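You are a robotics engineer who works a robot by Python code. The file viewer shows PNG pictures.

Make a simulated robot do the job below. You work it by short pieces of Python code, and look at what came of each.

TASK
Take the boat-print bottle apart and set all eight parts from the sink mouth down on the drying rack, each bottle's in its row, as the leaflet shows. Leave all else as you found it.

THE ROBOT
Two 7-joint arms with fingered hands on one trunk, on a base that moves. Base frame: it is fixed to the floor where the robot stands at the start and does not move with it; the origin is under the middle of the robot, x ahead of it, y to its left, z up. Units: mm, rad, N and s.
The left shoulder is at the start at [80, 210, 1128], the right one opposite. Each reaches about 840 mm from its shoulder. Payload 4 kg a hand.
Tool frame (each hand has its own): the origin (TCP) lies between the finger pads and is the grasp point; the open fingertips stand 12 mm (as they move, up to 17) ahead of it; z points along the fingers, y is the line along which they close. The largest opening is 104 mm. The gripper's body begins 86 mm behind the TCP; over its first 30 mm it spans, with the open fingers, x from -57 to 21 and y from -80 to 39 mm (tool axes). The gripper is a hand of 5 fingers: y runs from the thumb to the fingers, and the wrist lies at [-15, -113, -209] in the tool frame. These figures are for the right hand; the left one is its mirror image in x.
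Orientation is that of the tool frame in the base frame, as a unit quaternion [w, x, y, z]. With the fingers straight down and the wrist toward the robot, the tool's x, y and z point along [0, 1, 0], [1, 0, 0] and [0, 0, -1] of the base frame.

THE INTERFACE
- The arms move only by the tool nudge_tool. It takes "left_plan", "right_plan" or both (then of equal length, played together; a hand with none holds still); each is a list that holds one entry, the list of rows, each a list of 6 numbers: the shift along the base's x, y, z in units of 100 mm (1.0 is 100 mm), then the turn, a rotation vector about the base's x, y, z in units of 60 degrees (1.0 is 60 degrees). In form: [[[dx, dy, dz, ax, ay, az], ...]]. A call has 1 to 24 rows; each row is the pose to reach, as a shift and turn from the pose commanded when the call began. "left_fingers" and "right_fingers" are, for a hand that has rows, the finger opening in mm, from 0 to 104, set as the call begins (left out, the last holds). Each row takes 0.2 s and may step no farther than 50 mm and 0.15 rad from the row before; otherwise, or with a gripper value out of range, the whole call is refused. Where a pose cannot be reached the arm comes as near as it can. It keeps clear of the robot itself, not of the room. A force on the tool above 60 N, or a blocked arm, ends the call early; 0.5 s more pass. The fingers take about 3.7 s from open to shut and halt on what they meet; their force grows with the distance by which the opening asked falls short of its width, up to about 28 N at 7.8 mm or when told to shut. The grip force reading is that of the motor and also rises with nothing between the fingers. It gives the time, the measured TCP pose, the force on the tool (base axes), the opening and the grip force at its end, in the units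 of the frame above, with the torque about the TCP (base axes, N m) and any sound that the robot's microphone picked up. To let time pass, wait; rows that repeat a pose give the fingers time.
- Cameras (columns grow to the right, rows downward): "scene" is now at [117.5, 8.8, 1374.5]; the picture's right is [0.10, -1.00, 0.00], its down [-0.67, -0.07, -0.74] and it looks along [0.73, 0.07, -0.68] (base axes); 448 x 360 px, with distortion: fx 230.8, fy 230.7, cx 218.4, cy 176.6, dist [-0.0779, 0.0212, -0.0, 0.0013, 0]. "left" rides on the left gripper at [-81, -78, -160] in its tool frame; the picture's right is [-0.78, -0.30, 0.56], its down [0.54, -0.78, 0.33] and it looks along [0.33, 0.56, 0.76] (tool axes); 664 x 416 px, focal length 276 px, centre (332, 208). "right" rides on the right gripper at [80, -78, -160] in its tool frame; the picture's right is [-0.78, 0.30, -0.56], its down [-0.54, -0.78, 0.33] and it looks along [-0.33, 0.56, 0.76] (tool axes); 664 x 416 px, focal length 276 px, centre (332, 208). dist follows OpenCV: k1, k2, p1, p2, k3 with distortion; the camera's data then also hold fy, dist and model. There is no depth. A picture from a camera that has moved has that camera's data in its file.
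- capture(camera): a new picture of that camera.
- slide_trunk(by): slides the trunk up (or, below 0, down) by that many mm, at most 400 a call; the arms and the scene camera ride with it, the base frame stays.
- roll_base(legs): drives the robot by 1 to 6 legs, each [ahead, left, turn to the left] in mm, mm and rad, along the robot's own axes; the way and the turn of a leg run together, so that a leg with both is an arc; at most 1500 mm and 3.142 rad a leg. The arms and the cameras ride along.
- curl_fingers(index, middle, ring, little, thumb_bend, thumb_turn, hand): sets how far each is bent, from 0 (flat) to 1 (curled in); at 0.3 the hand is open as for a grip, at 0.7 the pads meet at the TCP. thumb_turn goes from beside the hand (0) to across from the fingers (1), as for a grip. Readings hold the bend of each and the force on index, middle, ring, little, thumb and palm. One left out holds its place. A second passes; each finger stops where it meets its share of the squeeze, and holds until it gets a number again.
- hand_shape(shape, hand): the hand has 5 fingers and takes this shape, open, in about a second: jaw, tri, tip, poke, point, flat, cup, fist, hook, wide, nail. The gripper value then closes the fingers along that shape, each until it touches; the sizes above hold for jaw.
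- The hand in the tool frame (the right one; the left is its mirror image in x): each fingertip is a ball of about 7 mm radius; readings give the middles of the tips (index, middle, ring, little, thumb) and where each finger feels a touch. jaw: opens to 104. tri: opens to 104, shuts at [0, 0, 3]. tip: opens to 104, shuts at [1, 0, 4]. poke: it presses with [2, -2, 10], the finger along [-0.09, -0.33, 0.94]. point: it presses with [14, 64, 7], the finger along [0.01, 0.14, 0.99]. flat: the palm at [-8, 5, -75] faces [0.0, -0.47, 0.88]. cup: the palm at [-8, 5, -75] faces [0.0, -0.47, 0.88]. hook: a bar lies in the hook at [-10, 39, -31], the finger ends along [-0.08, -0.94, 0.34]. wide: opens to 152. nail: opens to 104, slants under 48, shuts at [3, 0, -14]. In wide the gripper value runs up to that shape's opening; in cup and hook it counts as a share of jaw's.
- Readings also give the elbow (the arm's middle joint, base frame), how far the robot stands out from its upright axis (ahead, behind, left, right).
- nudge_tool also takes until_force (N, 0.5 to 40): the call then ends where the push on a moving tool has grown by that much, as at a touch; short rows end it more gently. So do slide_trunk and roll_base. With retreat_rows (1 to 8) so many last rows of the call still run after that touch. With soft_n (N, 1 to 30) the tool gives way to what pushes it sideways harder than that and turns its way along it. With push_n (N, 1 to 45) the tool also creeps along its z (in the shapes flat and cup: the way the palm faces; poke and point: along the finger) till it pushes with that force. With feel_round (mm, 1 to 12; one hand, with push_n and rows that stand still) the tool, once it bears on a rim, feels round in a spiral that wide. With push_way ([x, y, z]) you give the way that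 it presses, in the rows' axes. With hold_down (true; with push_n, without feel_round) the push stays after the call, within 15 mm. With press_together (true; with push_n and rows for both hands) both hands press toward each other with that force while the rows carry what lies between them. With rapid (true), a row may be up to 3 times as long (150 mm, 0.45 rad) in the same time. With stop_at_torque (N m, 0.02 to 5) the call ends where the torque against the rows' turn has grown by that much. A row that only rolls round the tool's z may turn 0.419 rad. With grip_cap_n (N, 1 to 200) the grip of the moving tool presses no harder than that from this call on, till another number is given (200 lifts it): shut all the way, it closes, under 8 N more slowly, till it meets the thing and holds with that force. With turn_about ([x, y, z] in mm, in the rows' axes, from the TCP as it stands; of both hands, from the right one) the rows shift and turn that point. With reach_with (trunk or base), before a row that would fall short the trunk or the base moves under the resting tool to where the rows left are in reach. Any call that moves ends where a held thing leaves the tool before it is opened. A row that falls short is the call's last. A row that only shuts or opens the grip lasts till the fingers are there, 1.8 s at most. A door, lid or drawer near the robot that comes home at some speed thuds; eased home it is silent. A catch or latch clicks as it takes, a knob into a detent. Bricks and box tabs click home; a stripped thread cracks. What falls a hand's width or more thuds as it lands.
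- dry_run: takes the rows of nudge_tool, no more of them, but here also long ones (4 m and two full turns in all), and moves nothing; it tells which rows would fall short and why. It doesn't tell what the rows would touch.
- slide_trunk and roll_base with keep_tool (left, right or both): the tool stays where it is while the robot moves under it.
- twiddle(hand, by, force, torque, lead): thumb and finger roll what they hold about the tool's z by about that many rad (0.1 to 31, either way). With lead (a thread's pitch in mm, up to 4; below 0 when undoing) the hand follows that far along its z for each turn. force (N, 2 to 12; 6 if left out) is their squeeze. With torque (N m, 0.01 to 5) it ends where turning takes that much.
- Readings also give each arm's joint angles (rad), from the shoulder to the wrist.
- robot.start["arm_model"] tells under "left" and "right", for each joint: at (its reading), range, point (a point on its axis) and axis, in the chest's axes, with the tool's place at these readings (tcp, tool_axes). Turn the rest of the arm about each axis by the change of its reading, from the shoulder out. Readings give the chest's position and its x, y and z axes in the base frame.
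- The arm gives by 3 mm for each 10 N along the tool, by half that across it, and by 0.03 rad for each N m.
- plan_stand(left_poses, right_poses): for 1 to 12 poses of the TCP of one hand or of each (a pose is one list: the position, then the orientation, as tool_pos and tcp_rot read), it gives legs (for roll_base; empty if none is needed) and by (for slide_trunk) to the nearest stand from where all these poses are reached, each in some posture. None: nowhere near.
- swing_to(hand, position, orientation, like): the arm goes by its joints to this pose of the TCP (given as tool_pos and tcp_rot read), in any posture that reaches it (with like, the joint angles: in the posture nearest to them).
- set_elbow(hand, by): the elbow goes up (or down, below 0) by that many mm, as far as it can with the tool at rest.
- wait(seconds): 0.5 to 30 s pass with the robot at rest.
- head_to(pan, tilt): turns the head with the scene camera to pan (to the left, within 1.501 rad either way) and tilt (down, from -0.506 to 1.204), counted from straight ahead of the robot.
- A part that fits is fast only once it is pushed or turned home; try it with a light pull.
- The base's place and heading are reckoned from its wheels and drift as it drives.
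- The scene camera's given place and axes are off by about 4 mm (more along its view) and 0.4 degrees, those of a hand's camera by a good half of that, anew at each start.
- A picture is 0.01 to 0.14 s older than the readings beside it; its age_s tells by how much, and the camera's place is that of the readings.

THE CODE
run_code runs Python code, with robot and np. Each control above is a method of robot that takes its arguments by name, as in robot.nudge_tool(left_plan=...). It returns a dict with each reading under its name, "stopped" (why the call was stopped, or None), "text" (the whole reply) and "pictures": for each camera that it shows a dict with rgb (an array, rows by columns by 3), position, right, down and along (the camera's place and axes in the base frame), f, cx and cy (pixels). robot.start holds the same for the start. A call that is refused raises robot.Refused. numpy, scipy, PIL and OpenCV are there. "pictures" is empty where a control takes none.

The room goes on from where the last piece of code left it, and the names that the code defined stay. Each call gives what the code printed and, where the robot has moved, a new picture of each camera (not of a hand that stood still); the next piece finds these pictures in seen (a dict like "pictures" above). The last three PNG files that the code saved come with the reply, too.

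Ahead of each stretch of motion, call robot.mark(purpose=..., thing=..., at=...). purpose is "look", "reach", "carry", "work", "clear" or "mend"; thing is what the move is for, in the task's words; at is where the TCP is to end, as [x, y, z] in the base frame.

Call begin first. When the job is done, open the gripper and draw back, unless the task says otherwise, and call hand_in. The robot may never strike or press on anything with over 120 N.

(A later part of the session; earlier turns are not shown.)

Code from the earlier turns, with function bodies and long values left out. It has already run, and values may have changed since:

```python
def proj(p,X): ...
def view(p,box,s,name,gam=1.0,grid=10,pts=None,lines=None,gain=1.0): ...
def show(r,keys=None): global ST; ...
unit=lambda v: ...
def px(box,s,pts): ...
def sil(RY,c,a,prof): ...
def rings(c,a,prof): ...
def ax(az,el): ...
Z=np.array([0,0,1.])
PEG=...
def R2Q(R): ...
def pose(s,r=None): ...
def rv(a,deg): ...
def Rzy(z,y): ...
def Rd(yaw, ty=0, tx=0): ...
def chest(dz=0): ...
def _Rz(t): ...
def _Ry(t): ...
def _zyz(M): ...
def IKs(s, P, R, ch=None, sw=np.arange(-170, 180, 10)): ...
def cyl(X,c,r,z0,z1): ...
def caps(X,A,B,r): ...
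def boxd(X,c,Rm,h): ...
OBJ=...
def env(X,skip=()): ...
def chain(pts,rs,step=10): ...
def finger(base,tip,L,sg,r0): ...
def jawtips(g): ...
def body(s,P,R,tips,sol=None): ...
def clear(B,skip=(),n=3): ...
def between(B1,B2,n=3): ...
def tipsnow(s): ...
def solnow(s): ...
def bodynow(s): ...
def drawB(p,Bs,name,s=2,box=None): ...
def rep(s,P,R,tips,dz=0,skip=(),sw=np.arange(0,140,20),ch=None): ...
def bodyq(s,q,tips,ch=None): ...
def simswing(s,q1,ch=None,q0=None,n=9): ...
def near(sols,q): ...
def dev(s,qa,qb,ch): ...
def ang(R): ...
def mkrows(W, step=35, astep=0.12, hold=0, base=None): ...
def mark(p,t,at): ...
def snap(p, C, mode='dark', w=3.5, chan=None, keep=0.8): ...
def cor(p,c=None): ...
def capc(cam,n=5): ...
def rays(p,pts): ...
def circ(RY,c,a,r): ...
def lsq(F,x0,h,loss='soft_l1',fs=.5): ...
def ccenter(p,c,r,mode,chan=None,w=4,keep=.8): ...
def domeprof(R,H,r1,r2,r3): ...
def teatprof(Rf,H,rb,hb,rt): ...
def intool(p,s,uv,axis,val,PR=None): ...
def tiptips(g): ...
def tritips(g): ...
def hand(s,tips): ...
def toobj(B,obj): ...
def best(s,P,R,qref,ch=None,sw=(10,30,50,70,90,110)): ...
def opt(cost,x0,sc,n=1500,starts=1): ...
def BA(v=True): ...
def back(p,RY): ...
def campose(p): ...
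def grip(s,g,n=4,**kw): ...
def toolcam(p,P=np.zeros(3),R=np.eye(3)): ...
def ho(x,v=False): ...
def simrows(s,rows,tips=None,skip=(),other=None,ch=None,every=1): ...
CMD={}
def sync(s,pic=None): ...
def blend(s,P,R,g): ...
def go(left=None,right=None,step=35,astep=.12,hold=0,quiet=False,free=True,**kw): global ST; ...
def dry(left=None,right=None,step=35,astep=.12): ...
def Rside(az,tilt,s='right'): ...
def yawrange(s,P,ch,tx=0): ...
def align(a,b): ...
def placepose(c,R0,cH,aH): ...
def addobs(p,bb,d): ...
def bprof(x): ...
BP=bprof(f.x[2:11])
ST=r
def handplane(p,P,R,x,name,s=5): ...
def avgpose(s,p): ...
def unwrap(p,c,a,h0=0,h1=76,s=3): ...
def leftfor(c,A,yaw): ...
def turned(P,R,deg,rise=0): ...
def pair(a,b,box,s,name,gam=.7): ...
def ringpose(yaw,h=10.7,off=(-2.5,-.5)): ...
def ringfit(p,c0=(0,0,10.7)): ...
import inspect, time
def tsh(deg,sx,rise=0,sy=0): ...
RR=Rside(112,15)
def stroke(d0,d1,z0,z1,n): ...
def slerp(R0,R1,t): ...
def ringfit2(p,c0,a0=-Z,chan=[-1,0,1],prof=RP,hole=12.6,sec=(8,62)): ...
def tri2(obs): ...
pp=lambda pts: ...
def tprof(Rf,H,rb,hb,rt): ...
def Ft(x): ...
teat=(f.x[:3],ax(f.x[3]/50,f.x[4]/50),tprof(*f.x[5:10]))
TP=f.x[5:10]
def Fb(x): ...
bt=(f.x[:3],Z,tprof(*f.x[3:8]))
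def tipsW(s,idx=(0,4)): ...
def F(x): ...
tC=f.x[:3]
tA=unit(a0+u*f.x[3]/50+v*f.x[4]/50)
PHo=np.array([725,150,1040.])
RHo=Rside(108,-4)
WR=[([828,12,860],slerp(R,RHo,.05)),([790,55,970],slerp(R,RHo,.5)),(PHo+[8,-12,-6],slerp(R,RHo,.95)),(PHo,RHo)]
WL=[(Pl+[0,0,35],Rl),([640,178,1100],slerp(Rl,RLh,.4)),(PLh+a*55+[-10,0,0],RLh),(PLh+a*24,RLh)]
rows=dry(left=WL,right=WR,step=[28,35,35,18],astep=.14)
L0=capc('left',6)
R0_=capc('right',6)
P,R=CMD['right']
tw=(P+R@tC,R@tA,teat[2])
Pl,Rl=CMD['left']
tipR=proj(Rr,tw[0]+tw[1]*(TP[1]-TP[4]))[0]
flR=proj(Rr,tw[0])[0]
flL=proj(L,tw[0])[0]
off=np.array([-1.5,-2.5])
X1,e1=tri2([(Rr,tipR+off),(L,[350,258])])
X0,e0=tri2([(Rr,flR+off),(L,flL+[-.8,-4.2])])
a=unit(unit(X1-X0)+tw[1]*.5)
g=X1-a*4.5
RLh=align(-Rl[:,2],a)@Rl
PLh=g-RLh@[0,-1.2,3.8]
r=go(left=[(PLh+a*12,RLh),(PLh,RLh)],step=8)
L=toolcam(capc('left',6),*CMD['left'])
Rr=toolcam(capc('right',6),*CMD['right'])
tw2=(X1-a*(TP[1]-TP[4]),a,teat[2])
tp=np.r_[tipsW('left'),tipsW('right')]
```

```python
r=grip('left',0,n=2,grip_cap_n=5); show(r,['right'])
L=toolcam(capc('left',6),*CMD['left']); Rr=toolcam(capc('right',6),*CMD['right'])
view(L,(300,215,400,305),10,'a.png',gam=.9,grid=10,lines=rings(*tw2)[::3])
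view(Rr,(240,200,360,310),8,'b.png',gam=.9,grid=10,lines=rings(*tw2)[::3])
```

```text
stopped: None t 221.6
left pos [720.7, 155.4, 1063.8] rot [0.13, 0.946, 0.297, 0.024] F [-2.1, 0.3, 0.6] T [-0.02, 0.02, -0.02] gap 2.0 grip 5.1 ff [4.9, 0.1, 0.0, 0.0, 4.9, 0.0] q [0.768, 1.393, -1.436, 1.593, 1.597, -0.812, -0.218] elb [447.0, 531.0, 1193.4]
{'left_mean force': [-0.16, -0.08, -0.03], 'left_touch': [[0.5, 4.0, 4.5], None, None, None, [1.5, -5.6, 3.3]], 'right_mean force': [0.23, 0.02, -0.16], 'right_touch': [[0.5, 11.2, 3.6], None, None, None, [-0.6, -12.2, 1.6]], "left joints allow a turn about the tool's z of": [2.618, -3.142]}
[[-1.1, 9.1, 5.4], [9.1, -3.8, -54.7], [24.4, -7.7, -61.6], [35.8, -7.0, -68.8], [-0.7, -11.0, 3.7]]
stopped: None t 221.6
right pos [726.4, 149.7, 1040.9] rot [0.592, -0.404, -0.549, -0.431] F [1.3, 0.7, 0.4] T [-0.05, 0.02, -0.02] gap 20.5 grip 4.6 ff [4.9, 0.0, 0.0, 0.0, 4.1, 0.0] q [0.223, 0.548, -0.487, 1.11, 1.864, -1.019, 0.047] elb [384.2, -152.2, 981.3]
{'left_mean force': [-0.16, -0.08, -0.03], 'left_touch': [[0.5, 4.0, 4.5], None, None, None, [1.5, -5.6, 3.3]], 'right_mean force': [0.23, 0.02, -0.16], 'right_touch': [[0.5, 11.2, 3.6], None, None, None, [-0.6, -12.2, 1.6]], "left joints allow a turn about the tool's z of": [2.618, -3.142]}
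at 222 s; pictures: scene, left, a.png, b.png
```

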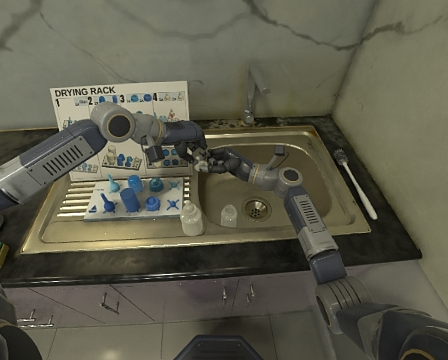

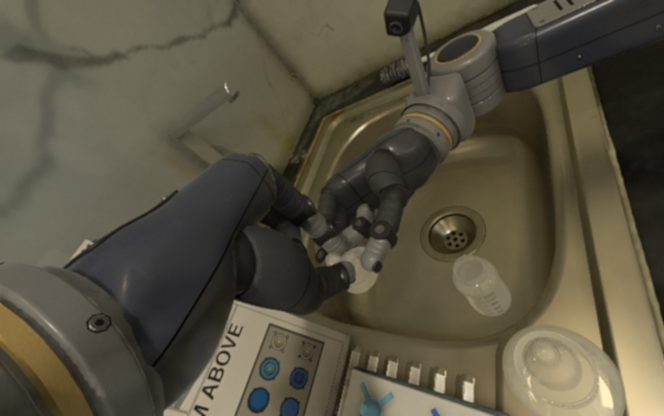

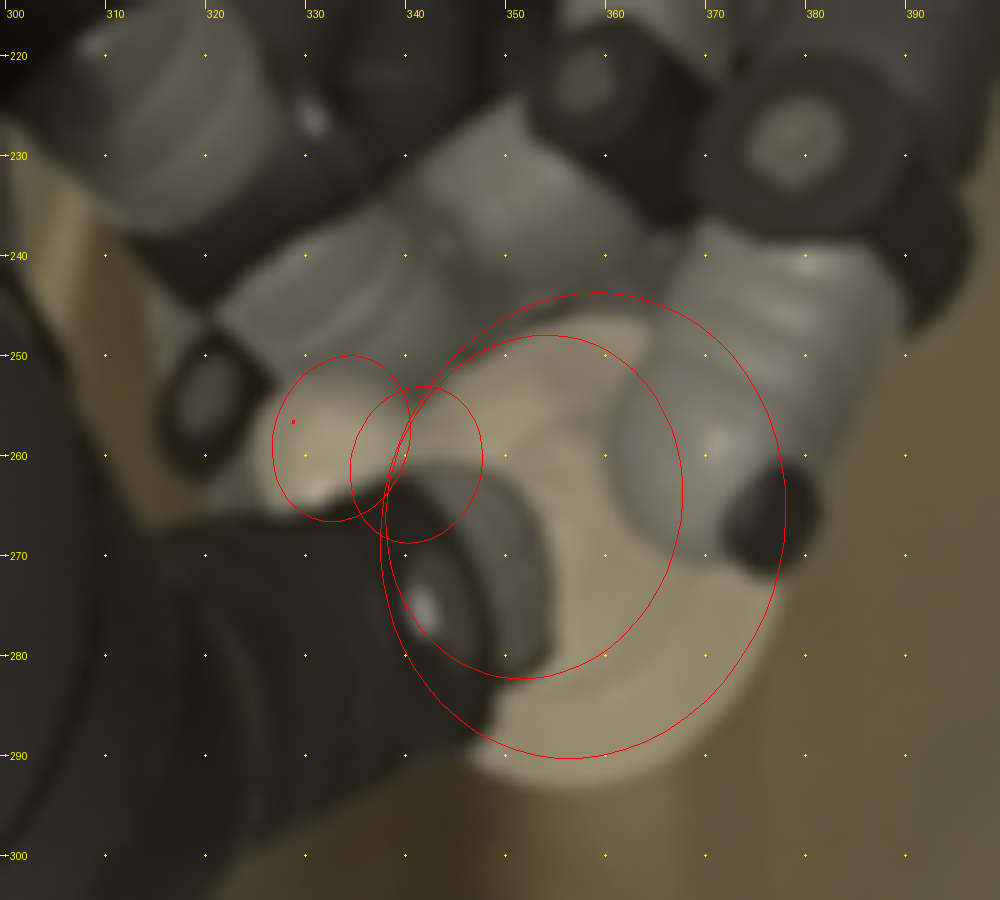

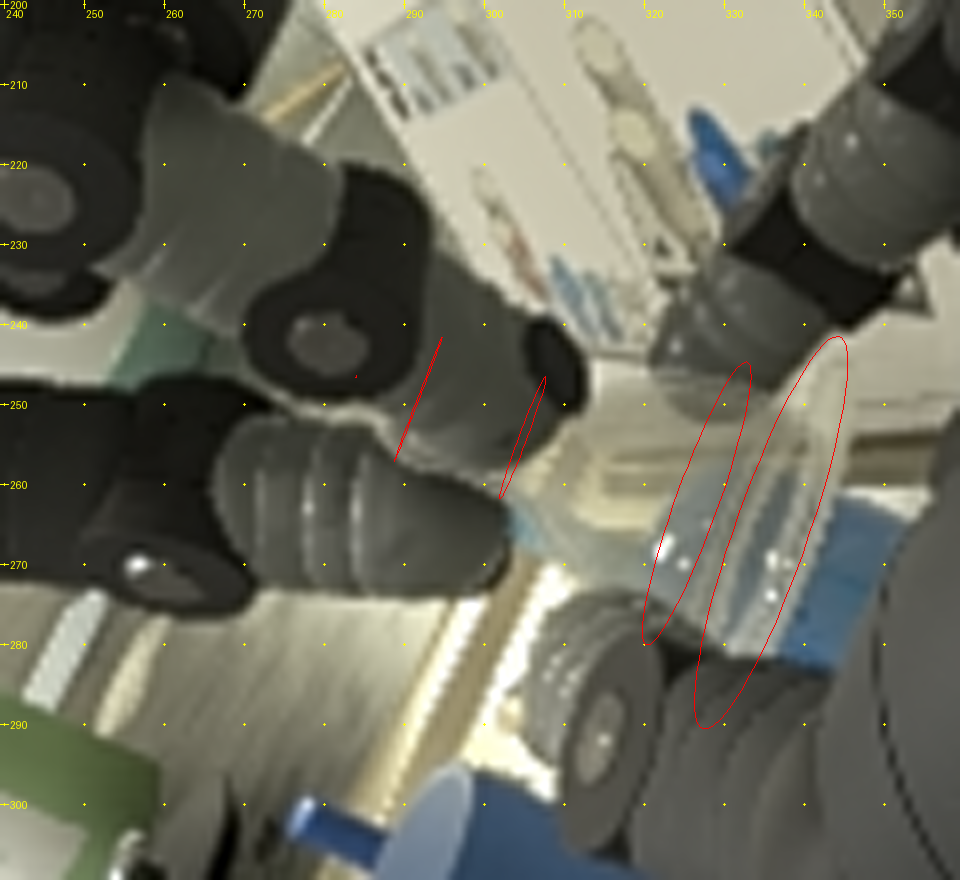

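```python
r=grip('right',50,n=1); show(r,['left'])
L0=capc('left',6); view(toolcam(L0),(300,215,400,305),10,'c.png',gam=.9,grid=10)
lC=np.array([.6,-1.8,32.3]); lA=unit([-.01,.03,-1])
if r['left_grip_force']>3 and r['right_finger_gap']>42:
    mark('carry','plain bottle teat',np.r_[PEG['tB'],944])
    P,R=CMD['right']; Pl,Rl=CMD['left']
    PH,RH=placepose(np.r_[PEG['tB'],945],Rd(-30),lC,lA)
    PRb=np.array([609.5,180,951.]); PRp=PRb-RR[:,2]*78
    WR=[(P-R[:,2]*22,R),([690,100,1005],slerp(R,RR,.5)),(PRp+[4,-3,4],RR),(PRp,RR)]
    WL=[(Pl+R[:,2]*14+[0,0,3],Rl),([738,220,1035],slerp(Rl,RH,.7)),(PH+[0,-3,18],RH),(PH,RH)]
    rows=dry(left=WL,right=WR,step=[11,28,28,12]); simrows('right',rows['right'],every=3); simrows('left',rows['left'],every=3)
```

```text
stopped: None t 223.3
right pos [726.2, 149.6, 1040.9] rot [0.592, -0.403, -0.549, -0.431] F [0.6, 0.7, 0.8] T [0.01, -0.01, 0.04] gap 49.5 grip 0.1 ff [0.1, 0.0, 0.0, 0.1, 0.1, 0.0] q [0.223, 0.548, -0.487, 1.11, 1.864, -1.021, 0.047] elb [384.2, -152.2, 981.3]
{'left_mean force': [-0.11, -0.03, 0.09], 'left_touch': [[1.2, 3.3, 4.0], None, None, None, [2.4, -5.4, 3.6]], 'right_mean force': [0.42, 0.26, 0.38], "right joints allow a turn about the tool's z of": [2.094, -1.047]}
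[[0.2, 32.6, 4.7], [-7.6, -4.0, -47.6], [-24.9, -5.6, -56.5], [-37.1, -8.4, -62.2], [-0.1, -33.0, 3.2]]
stopped: None t 223.3
left pos [721.0, 155.5, 1063.8] rot [0.131, 0.945, 0.298, 0.025] F [-0.9, -0.2, -0.5] T [0.0, 0.0, -0.02] gap 0.7 grip 5.0 ff [4.8, 0.0, 0.0, 0.0, 4.7, 0.0] q [0.768, 1.393, -1.436, 1.593, 1.599, -0.812, -0.22] elb [447.0, 531.0, 1193.4]
{'left_mean force': [-0.11, -0.03, 0.09], 'left_touch': [[1.2, 3.3, 4.0], None, None, None, [2.4, -5.4, 3.6]], 'right_mean force': [0.42, 0.26, 0.38], "right joints allow a turn about the tool's z of": [2.094, -1.047]}
11 rows: ['every row is in reach']
0 [ 728.  143. 1040.] sw 15 [ 0.21  0.55 -0.45  1.08  1.85 -1.06  0.03] dq 0.04 mg 0.95 [(32.4, 'fore', 'counter'), (65.5, 'thb', 'bteat')] 
3 [ 718.  119. 1028.] sw 15 [ 0.29  0.53 -0.46  1.12  1.8  -1.13  0.03] dq 0.06 mg 0.88 [(31.6, 'fore', 'counter'), (70.5, 'thb', 'bteat')] 
6 [674. 102. 995.] sw 15 [ 0.45  0.43 -0.56  1.28  1.64 -1.2   0.03] dq 0.07 mg 0.81 [(29.6, 'fore', 'counter'), (53.0, 'thb', 'bbottle')] 
9 [640. 109. 973.] sw 15 [ 0.57  0.35 -0.7   1.41  1.52 -1.2   0.04] dq 0.01 mg 0.80 [(31.6, 'fore', 'counter'), (38.8, 'idx', 'bbottle')] 
10 [638. 110. 971.] sw 15 [ 0.57  0.34 -0.71  1.42  1.52 -1.2   0.03] dq 0.01 mg 0.81 [(30.7, 'fore', 'counter'), (36.4, 'idx', 'bbottle')] 
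0 [ 719.  160. 1064.] sw 75 [ 0.77  1.36 -1.41  1.59  1.58 -0.85 -0.23] dq 0.04 mg 0.80 [(75.8, 'thb', 'bteat'), (101.6, 'thb', 'bbottle')] 
3 [ 724.  186. 1056.] sw 80 [ 0.81  1.43 -1.47  1.6   1.55 -0.83 -0.11] dq 0.14 mg 0.74 [(78.5, 'thb', 'bteat'), (98.9, 'thb', 'bbottle')] 
6 [ 743.  227. 1022.] sw 85 [ 0.8   1.46 -1.56  1.56  1.36 -0.87  0.19] dq 0.05 mg 0.70 [(86.5, 'thb', 'prB'), (93.1, 'lit', 'leaflet')] 
9 [754. 243. 986.] sw 85 [ 0.78  1.41 -1.6   1.5   1.26 -0.87  0.27] dq 0.02 mg 0.75 [(48.1, 'thb', 'prB'), (65.3, 'thb', 'rack')] 
10 [754. 245. 977.] sw 85 [ 0.78  1.4  -1.62  1.49  1.24 -0.85  0.26] dq 0.02 mg 0.77 [(40.0, 'thb', 'prB'), (56.3, 'thb', 'rack')]
at 223 s; pictures: scene, right, c.png
```

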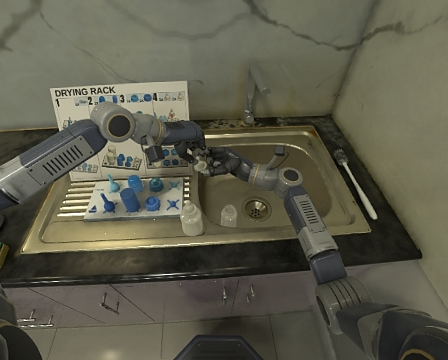

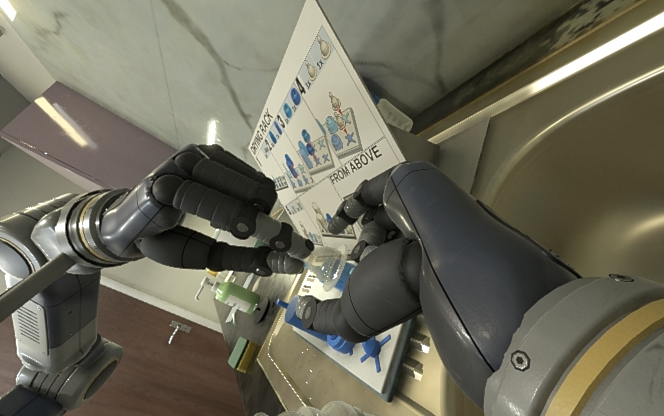

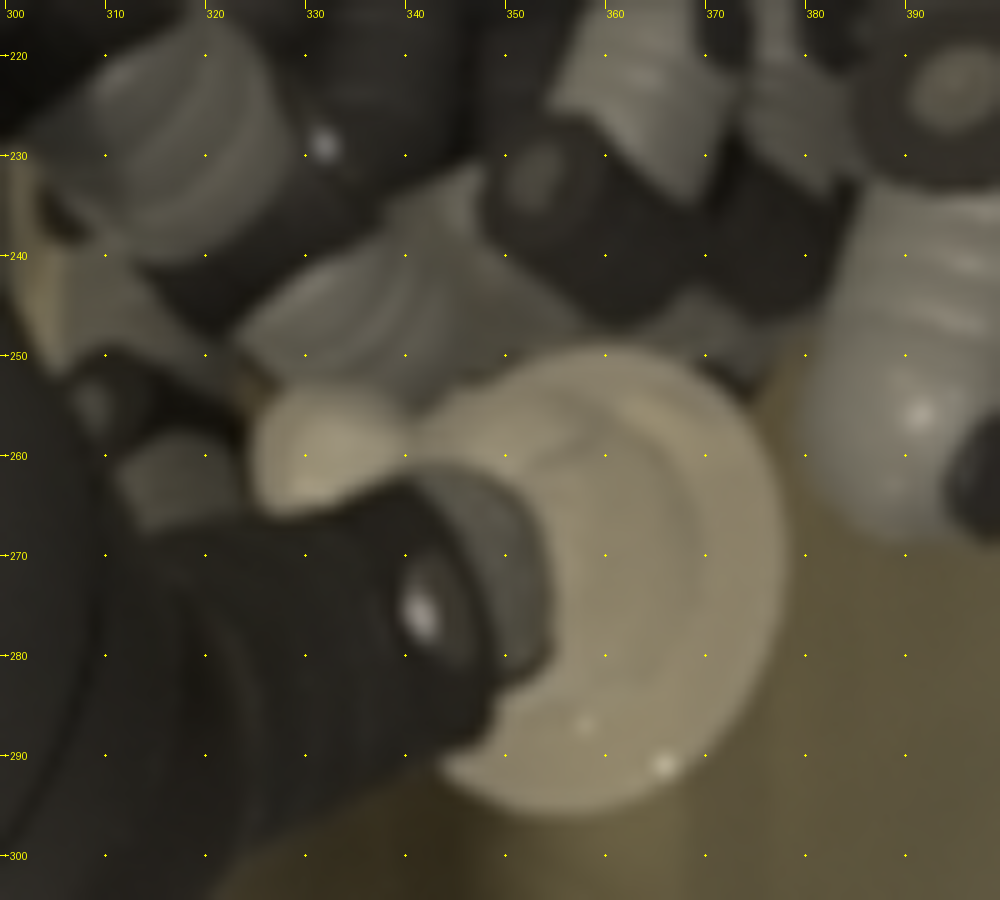

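```python
Rr=toolcam(capc('right',8),*CMD['right']); TL=toolcam(L0)
OL=rays(TL,px((300,215),10,[(450,392),(510,368),(600,343),(690,362),(755,430),(787,540),(775,650),(725,745),(640,800),(560,817),(490,805),(445,772),(252,460),(275,405),(325,380)]))
def F(x):
    a=unit([x[3]/50,x[4]/50,-1]); c=x[:3]; n=c+a*28.5
    return np.r_[sil(OL,c,a,teat[2]),(n[1]+1.0)*.7,(n[2]-4)*.5]
f=lsq(F,np.r_[lC,0,0],.15); lC=f.x[:3]; lA=unit([f.x[3]/50,f.x[4]/50,-1]); print(lC,lA,lC+lA*28.5,np.abs(f.fun).mean(),ST['left_fingertips'])
Pl,Rl=CMD['left']
view(Rr,(260,215,370,305),9,'b.png',gam=1,grid=10,lines=rings(Pl+Rl@lC,Rl@lA,teat[2])[::3],pts=tipsW('left'))
view(TL,(300,215,400,305),10,'c.png',gam=.9,grid=10,lines=rings(lC,lA,teat[2])[::3])
```

```text
[ 1.06  -5.508 32.629] [-0.003  0.096 -0.995] [ 0.968 -2.761  4.262] 0.22158302111765946 [[-1.0, 8.3, 4.8], [8.6, -3.1, -56.8], [24.8, -6.3, -63.0], [37.4, -6.2, -69.4], [0.4, -11.1, 3.2]]
at 223 s; pictures: b.png, c.png
```

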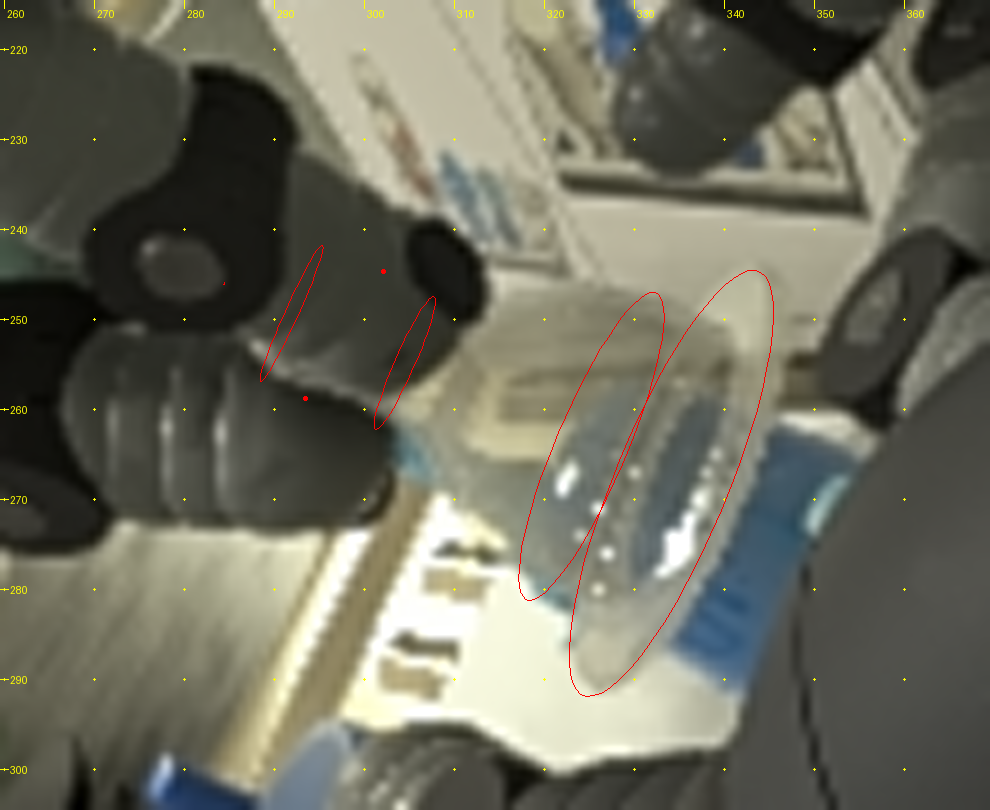

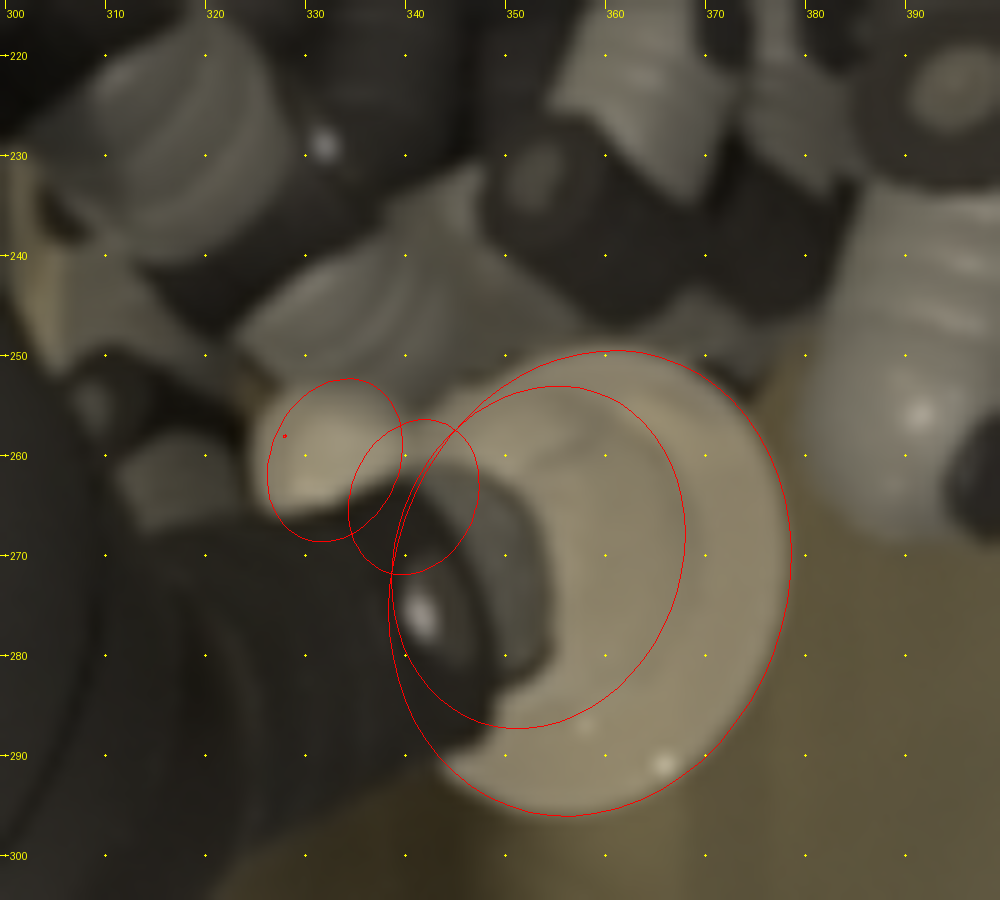

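```python
P,R=CMD['right']; Pl,Rl=CMD['left']
PH,RH=placepose(np.r_[PEG['tB'],942],Rd(-30),lC,lA)
WL=[(Pl+R[:,2]*14+[0,0,3],Rl),([738,220,1035],slerp(Rl,RH,.7)),(PH+[0,-3,18],RH),(PH,RH)]
r=go(left=WL,right=WR,step=[11,26,26,12]); print(r['left_fingertips'])
L0=capc('left',6); L=toolcam(L0,*CMD['left']); Rr=toolcam(capc('right',6),*CMD['right']); S=capc('scene',6)
Pl,Rl=CMD['left']; print(campose(L0)[0]-Pl)
LN_=rings(np.r_[PEG['tB'],912],Z,[(9.5,0),(9.5,6),(3,14)])+rings(Pl+Rl@lC,Rl@lA,teat[2])[::9]
view(L,(300,215,420,325),8,'a.png',gam=1.2,grid=10,lines=LN_)
u_,v_=proj(Rr,np.r_[PEG['tB'],935])[0].astype(int); view(Rr,(u_-40,v_-35,u_+40,v_+35),12,'b.png',gam=1.5,grid=10,lines=LN_)
u_,v_=proj(S,np.r_[PEG['tB'],935])[0].astype(int); view(S,(u_-25,v_-25,u_+25,v_+25),16,'c.png',gam=1,grid=10,lines=LN_)
```

```text
stopped: None t 225.9
left pos [756.3, 243.7, 974.6] rot [0.042, 0.864, 0.5, 0.023] F [0.3, -0.2, 0.9] T [0.0, 0.0, 0.0] gap 0.7 grip 4.9 ff [4.9, 0.0, 0.0, 0.0, 4.7, 0.0] q [0.817, 1.393, -1.655, 1.545, 1.176, -0.764, 0.323] elb [436.7, 539.2, 1199.3]
right pos [639.1, 109.8, 971.2] rot [-0.504, 0.443, 0.659, 0.339] F [0.5, -0.2, -0.2] T [0.02, 0.02, 0.01] gap 49.5 grip 0.0 ff [0.1, 0.0, 0.0, 0.1, 0.0, 0.1] q [0.48, 0.319, -0.581, 1.421, 1.48, -1.232, 0.04] elb [313.8, -156.9, 957.2]
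{'left_touch': [[1.0, 3.8, 4.7], None, None, None, [2.3, -6.6, 3.6]], "left joints allow a turn about the tool's z of": [2.094, -3.142], "right joints allow a turn about the tool's z of": [2.618, -1.571]}
[[-1.0, 8.3, 4.8], [8.6, -3.1, -56.8], [24.8, -6.3, -63.0], [37.4, -6.2, -69.4], [0.4, -11.1, 3.2]]
[0.508 0.4   0.141]
at 226 s; pictures: scene, right, left, a.png, b.png, c.png
```

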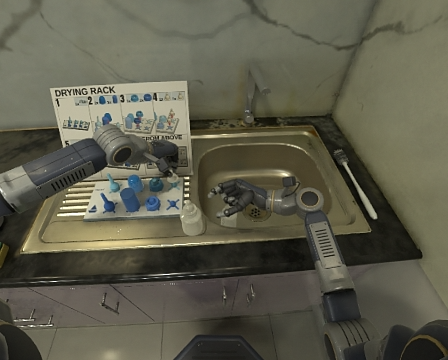

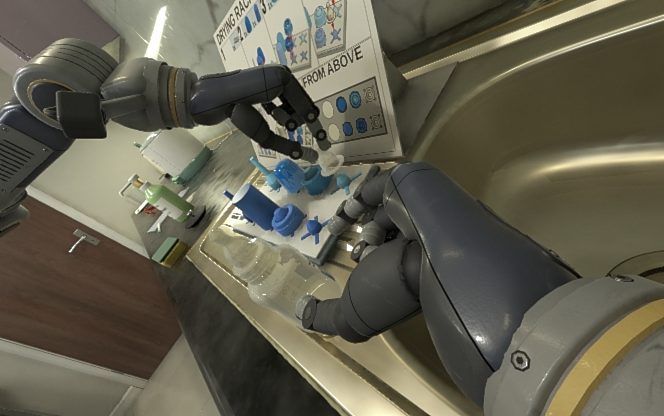

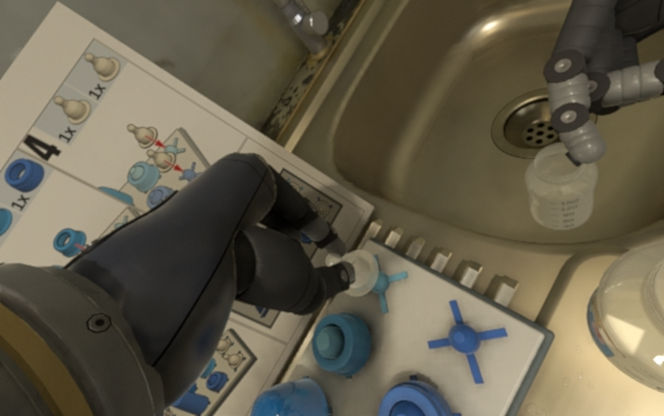

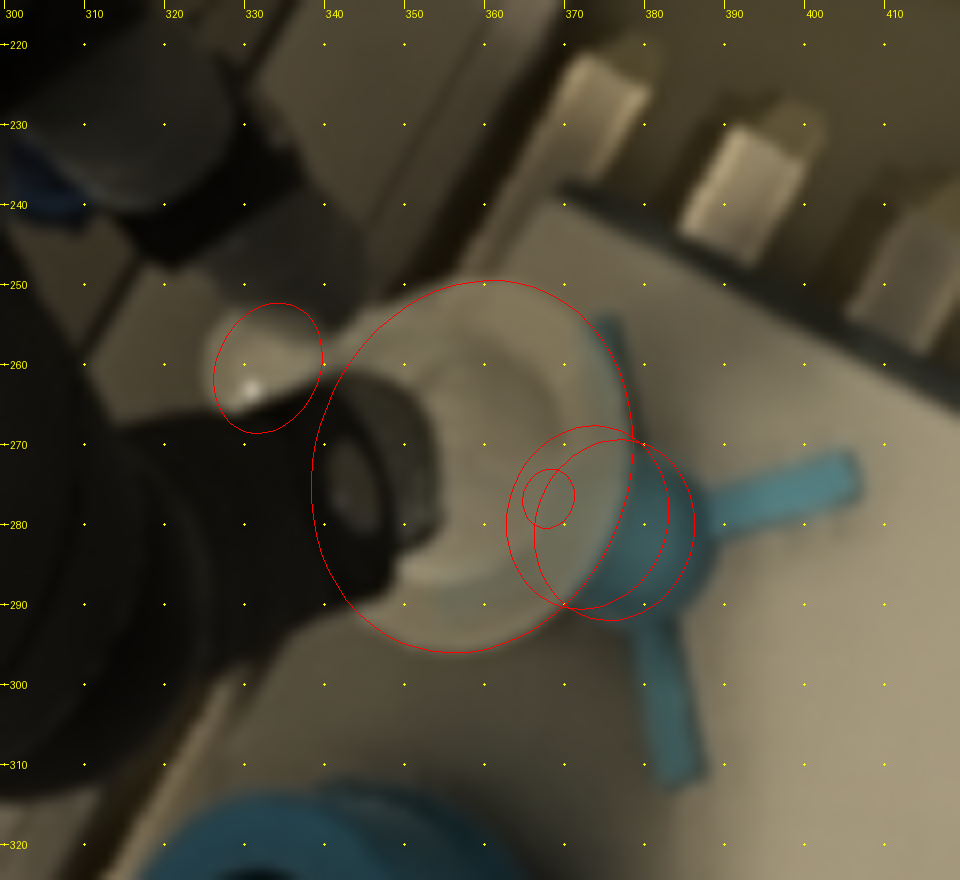

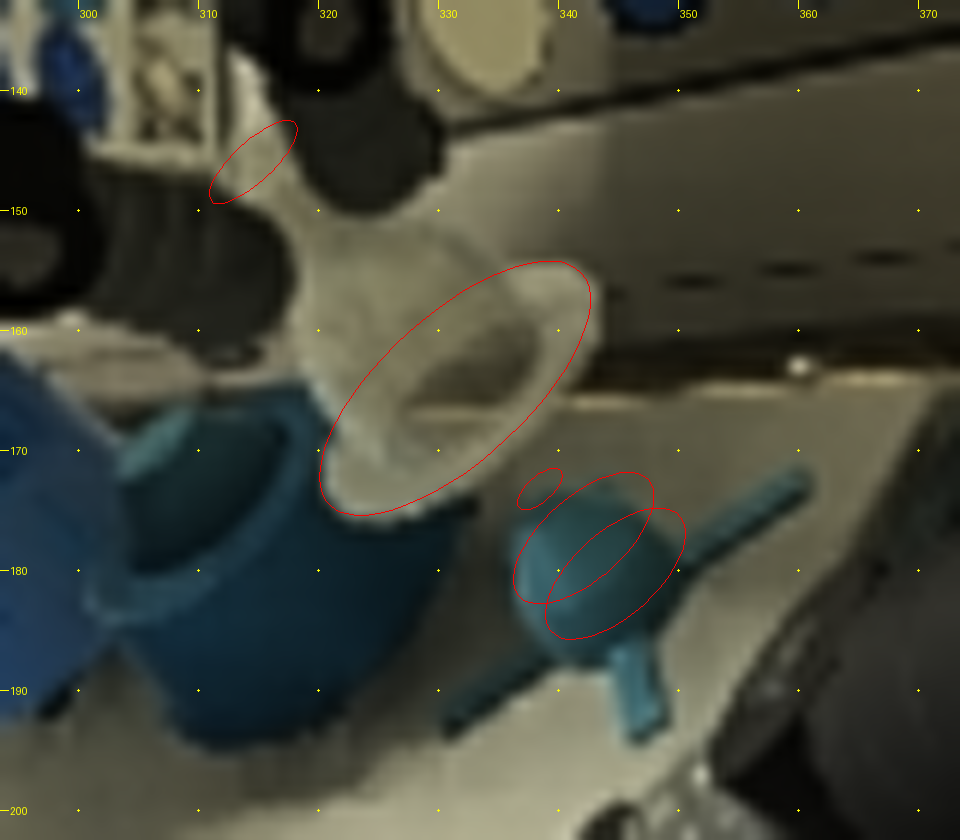

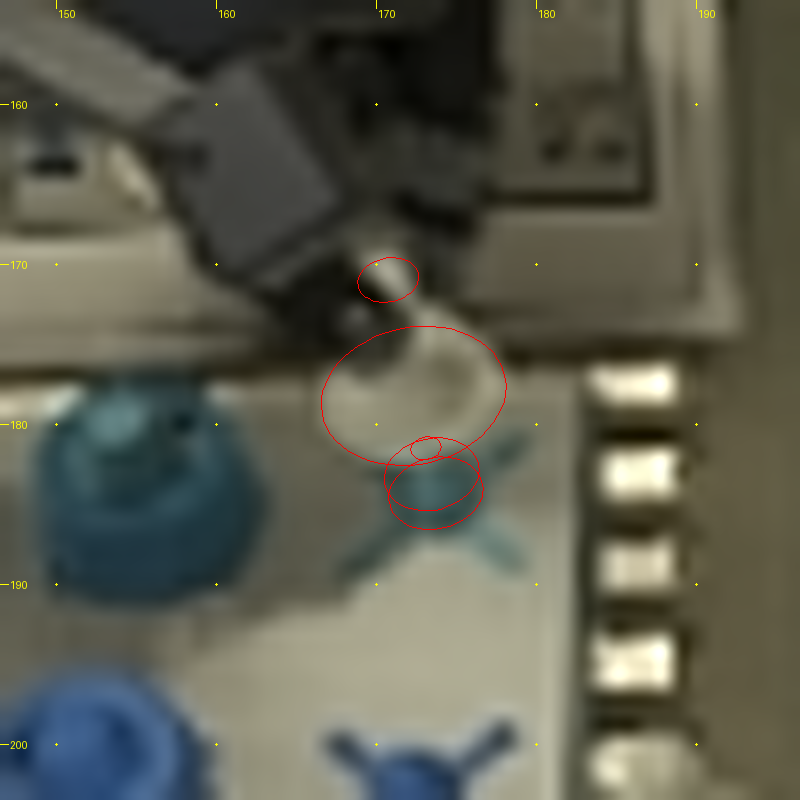

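```python
LB1,RB1=L,Rr
Pl,Rl=CMD['left']; d=np.array([-1.2,-.3,0])
r=go(left=[(Pl+d+[0,0,-14],Rl),(Pl+d+[0,0,-34],Rl)],step=[5,3.5],free=False,until_force=1.6)
L0=capc('left',6); L=toolcam(L0,*CMD['left']); Rr=toolcam(capc('right',6),*CMD['right']); Pl,Rl=CMD['left']; print(campose(L0)[0]-Pl,Pl+Rl@lC)
LN_=rings(Pl+Rl@lC,Rl@lA,teat[2])[::9]
view(L,(300,215,420,325),8,'a.png',gam=1.0,grid=10,lines=LN_)
u_,v_=proj(Rr,np.r_[PEG['tB'],925])[0].astype(int); view(Rr,(u_-40,v_-35,u_+40,v_+35),12,'b.png',gam=1.2,grid=10,lines=LN_)
```

```text
left resync, off by [-1.2  1.2  4. ]
stopped: stopped in row 9 (left hand): the force on the tool changed by as much as was asked; the commanded pose now lies on the row's line, as far along as the tool got t 228.3
left pos [753.0, 244.3, 944.9] rot [0.042, 0.864, 0.5, 0.023] F [-0.7, -0.4, 1.1] T [-0.02, 0.01, 0.02] gap 0.4 grip 5.0 ff [5.4, 0.1, 0.0, 0.0, 5.1, 0.0] q [0.815, 1.337, -1.703, 1.518, 1.117, -0.71, 0.33] elb [436.8, 536.3, 1182.0]
{'left_touch': [[0.7, 2.2, 4.1], None, None, None, [1.6, -5.7, 4.4]], "left joints allow a turn about the tool's z of": [2.094, -3.142], 'stopped in row 9 (left hand)': "the force on the tool changed by as much as was asked; the commanded pose now lies on the row's line, as far along as the tool got"}
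[ 1.791 -0.658  1.04 ] [751.444 246.331 911.891]
at 228 s; pictures: scene, left, a.png, b.png
```

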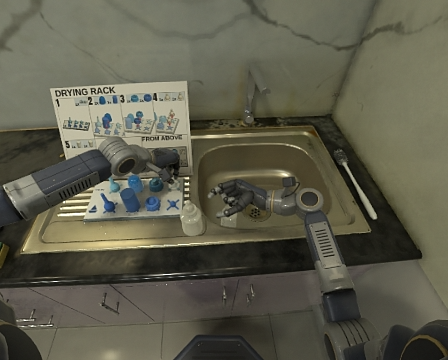

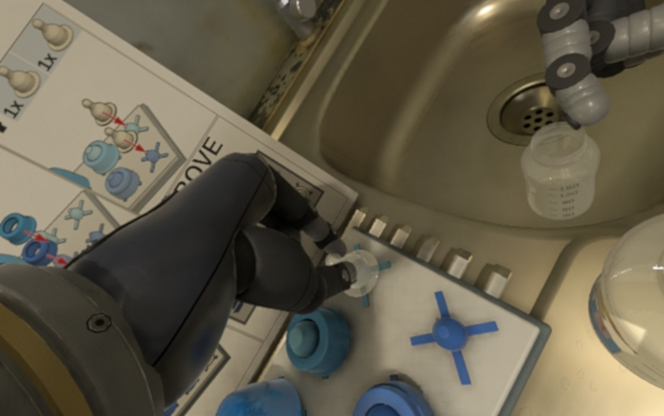

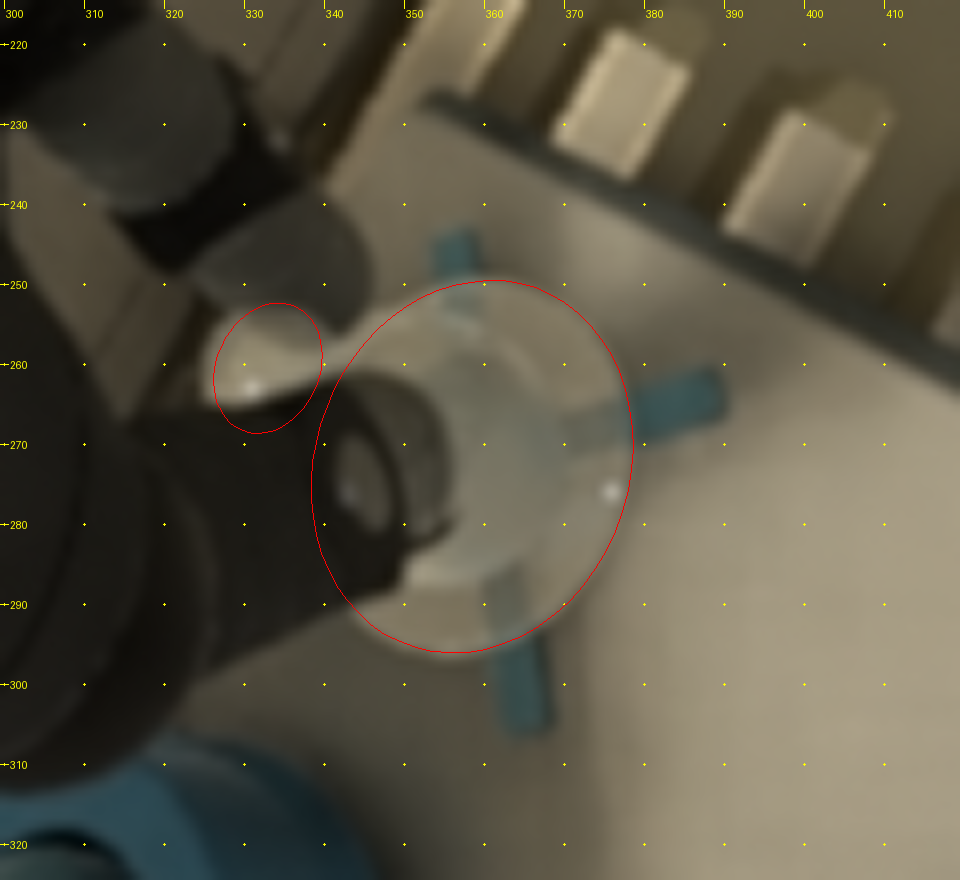

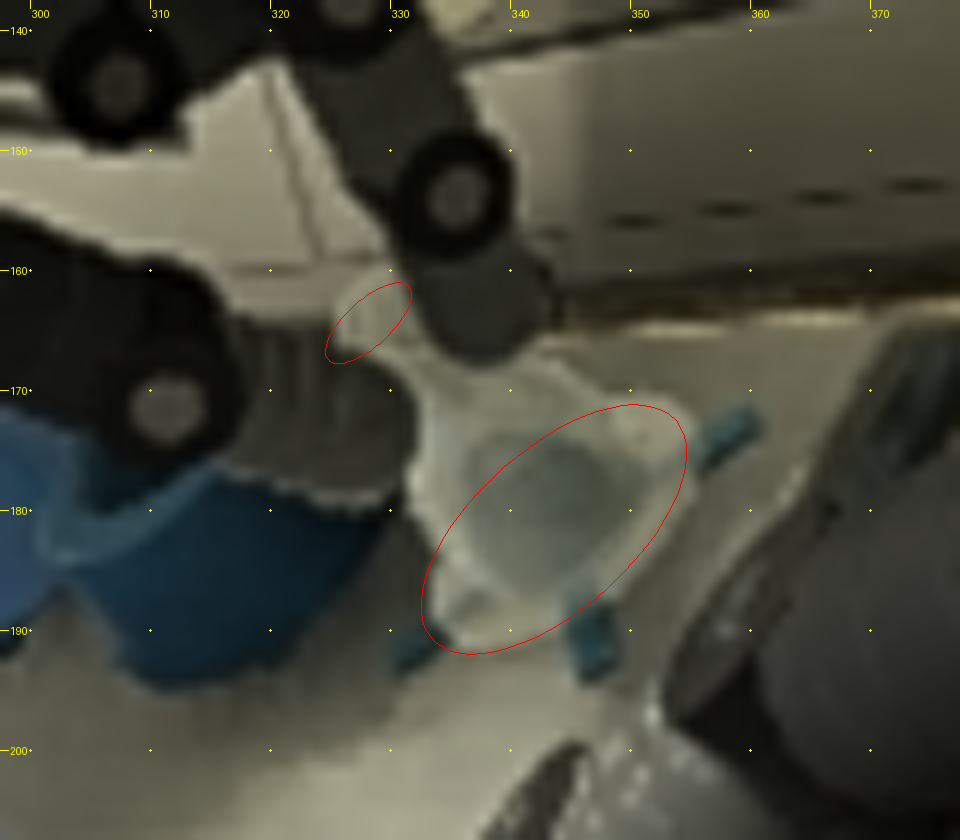

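```python
S=capc('scene',6)
BC=np.array([610.5,175.5,894]); LN_=rings(BC,Z,BP[:7])[1::2]+rings(BC+[0,0,95.4],Z,bt[2])[::9]
view(Rr,(200,215,350,345),7,'b.png',gam=1.2,grid=10,lines=LN_)
view(S,(170,190,215,240),16,'c.png',gam=1.2,grid=10,lines=LN_)
OBJ['ptB']=(list(PEG['tB']),18,909,952)
sk=('bbottle','bteat')
PRb=np.array([608.5,180.5,951.]); bC=RR.T@(BC-PRb); bA=RR.T@Z; print(bC,bA)
qR0=np.array([0.61,0.3,-1.02,1.42,1.56,-0.92,0.01]); qL0=np.array([1.2,1.3,-1.4,1.7,1.6,-1.,-.2])
def bsol(s,P,R,q0,sw):
    sl=[o for o in IKs(s,P,R,None,sw) if o['mg']>.2 and o['q'][5]<0 and o['E'][2]>975]
    if not sl: return None,99
    c=lambda o:np.linalg.norm((o['q']-q0)*[1,1,.7,1,.6,.8,.5])+max(0,.45-o['mg'])*3+max(0,.45-abs(o['q'][5]))*3
    o=min(sl,key=c); return o,c(o)
def hpose(x):
    c=x[:3]; a=ax(x[3],x[4])   # bottom centre, axis bottom->mouth
    R_=rv(a,np.degrees(x[5]))@align(Z,a)@RR; P_=c-R_@bC
    RL=rv(a,np.degrees(x[6]))@align(-Z,a)@Rd(-45); PL=c+a*8
    return (P_,R_),(PL,RL)
def hcost(x,v=False):
    (P_,R_),(PL,RL)=hpose(x)
    o,c1=bsol('right',P_,R_,qR0,(15,40,65)); k,c2=bsol('left',PL,RL,qL0,(40,65,90))
    if o is None or k is None: return c1+c2
    B1=body('right',P_,R_,jawtips(72),o); B2=body('left',PL,RL,tritips(74),k)
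    b=between(B1,B2,1)[0]; e=min(clear(B1,sk,1)[0],clear(B2,sk,1)[0])
    if v: print(x[:3].round(),np.degrees(x[3:]).round(),'R',o['sw'],o['q'].round(2),round(c1,2),'L',k['sw'],k['q'].round(2),round(c2,2),b,e)
    return c1+c2+max(0,16-b[0])*.15+max(0,45-e[0])*.05+abs(x[2]-1060)*.002
t0=time.time()
res=opt(hcost,lambda k:[650,170,1080,np.radians(-90-20*k),np.radians(-10*k),np.radians([60,-60,90,-90,30,0][k]),0],[60,60,60,.5,.5,.6,.6],n=220,starts=6)
for c,x in res: print(round(c,2),end=' '); hcost(x,True)
print(time.time()-t0)
```

```text
[-56.452  -0.019   9.551] [ 0.966  0.    -0.259]
1.71 [ 539.  173. 1067.] [-137.  -32.   77.   -1.] R 40 [ 0.82  0.65 -1.32  1.72  2.02 -1.38 -2.04] 1.25 L 65 [ 1.09  1.09 -1.47  1.75  2.09 -1.21  0.08] 0.44 (16.0, 'rng', 'thb') (89.5, 'fore', 'counter')
1.74 [ 592.  176. 1068.] [-130.  -46.   97.    6.] R 40 [ 0.68  0.7  -1.19  1.57  1.96 -1.37 -2.35] 1.34 L 65 [ 1.    1.14 -1.39  1.66  2.03 -1.16 -0.16] 0.39 (16.9, 'rng', 'thb') (80.6, 'cam', 'counter')
2.02 [ 642.  192. 1085.] [ -98.  -53. -110.   -6.] R 40 [ 0.41  0.56 -1.77  1.85 -0.84 -1.12 -0.92] 1.7 L 65 [ 1.11  1.15 -1.4   1.82  1.74 -0.86  0.01] 0.28 (16.1, 'lit', 'thb') (49.4, 'cam', 'counter')
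2.05 [ 701.  321. 1141.] [-72. -56. -78. -29.] R 40 [-0.03  0.7  -1.17  1.51 -0.53 -0.56 -1.14] 1.61 L 65 [ 1.27  1.27 -1.25  1.77  1.61 -0.89  0.25] 0.28 (18.3, 'lit', 'thb') (58.2, 'fore', 'counter')
2.08 [ 678.  166. 1107.] [ -96.  -53. -106.   -6.] R 40 [ 0.53  0.57 -1.69  1.88 -0.75 -0.96 -1.03] 1.64 L 65 [ 0.95  1.2  -1.33  1.72  1.71 -0.83  0.07] 0.34 (16.0, 'lit', 'thb') (69.3, 'cam', 'counter')
2.68 [ 594.  222. 1015.] [-210.  -55.   19.  -13.] R 40 [ 0.01  0.54 -1.68  1.69 -0.88 -1.29  0.26] 1.72 L 90 [ 0.59  1.57 -1.58  1.64  1.56 -1.53  0.49] 0.87 (16.3, 'lit', 'thb') (47.3, 'thb', 'counter')
6.094581842422485
at 228 s; pictures: b.png, c.png
```

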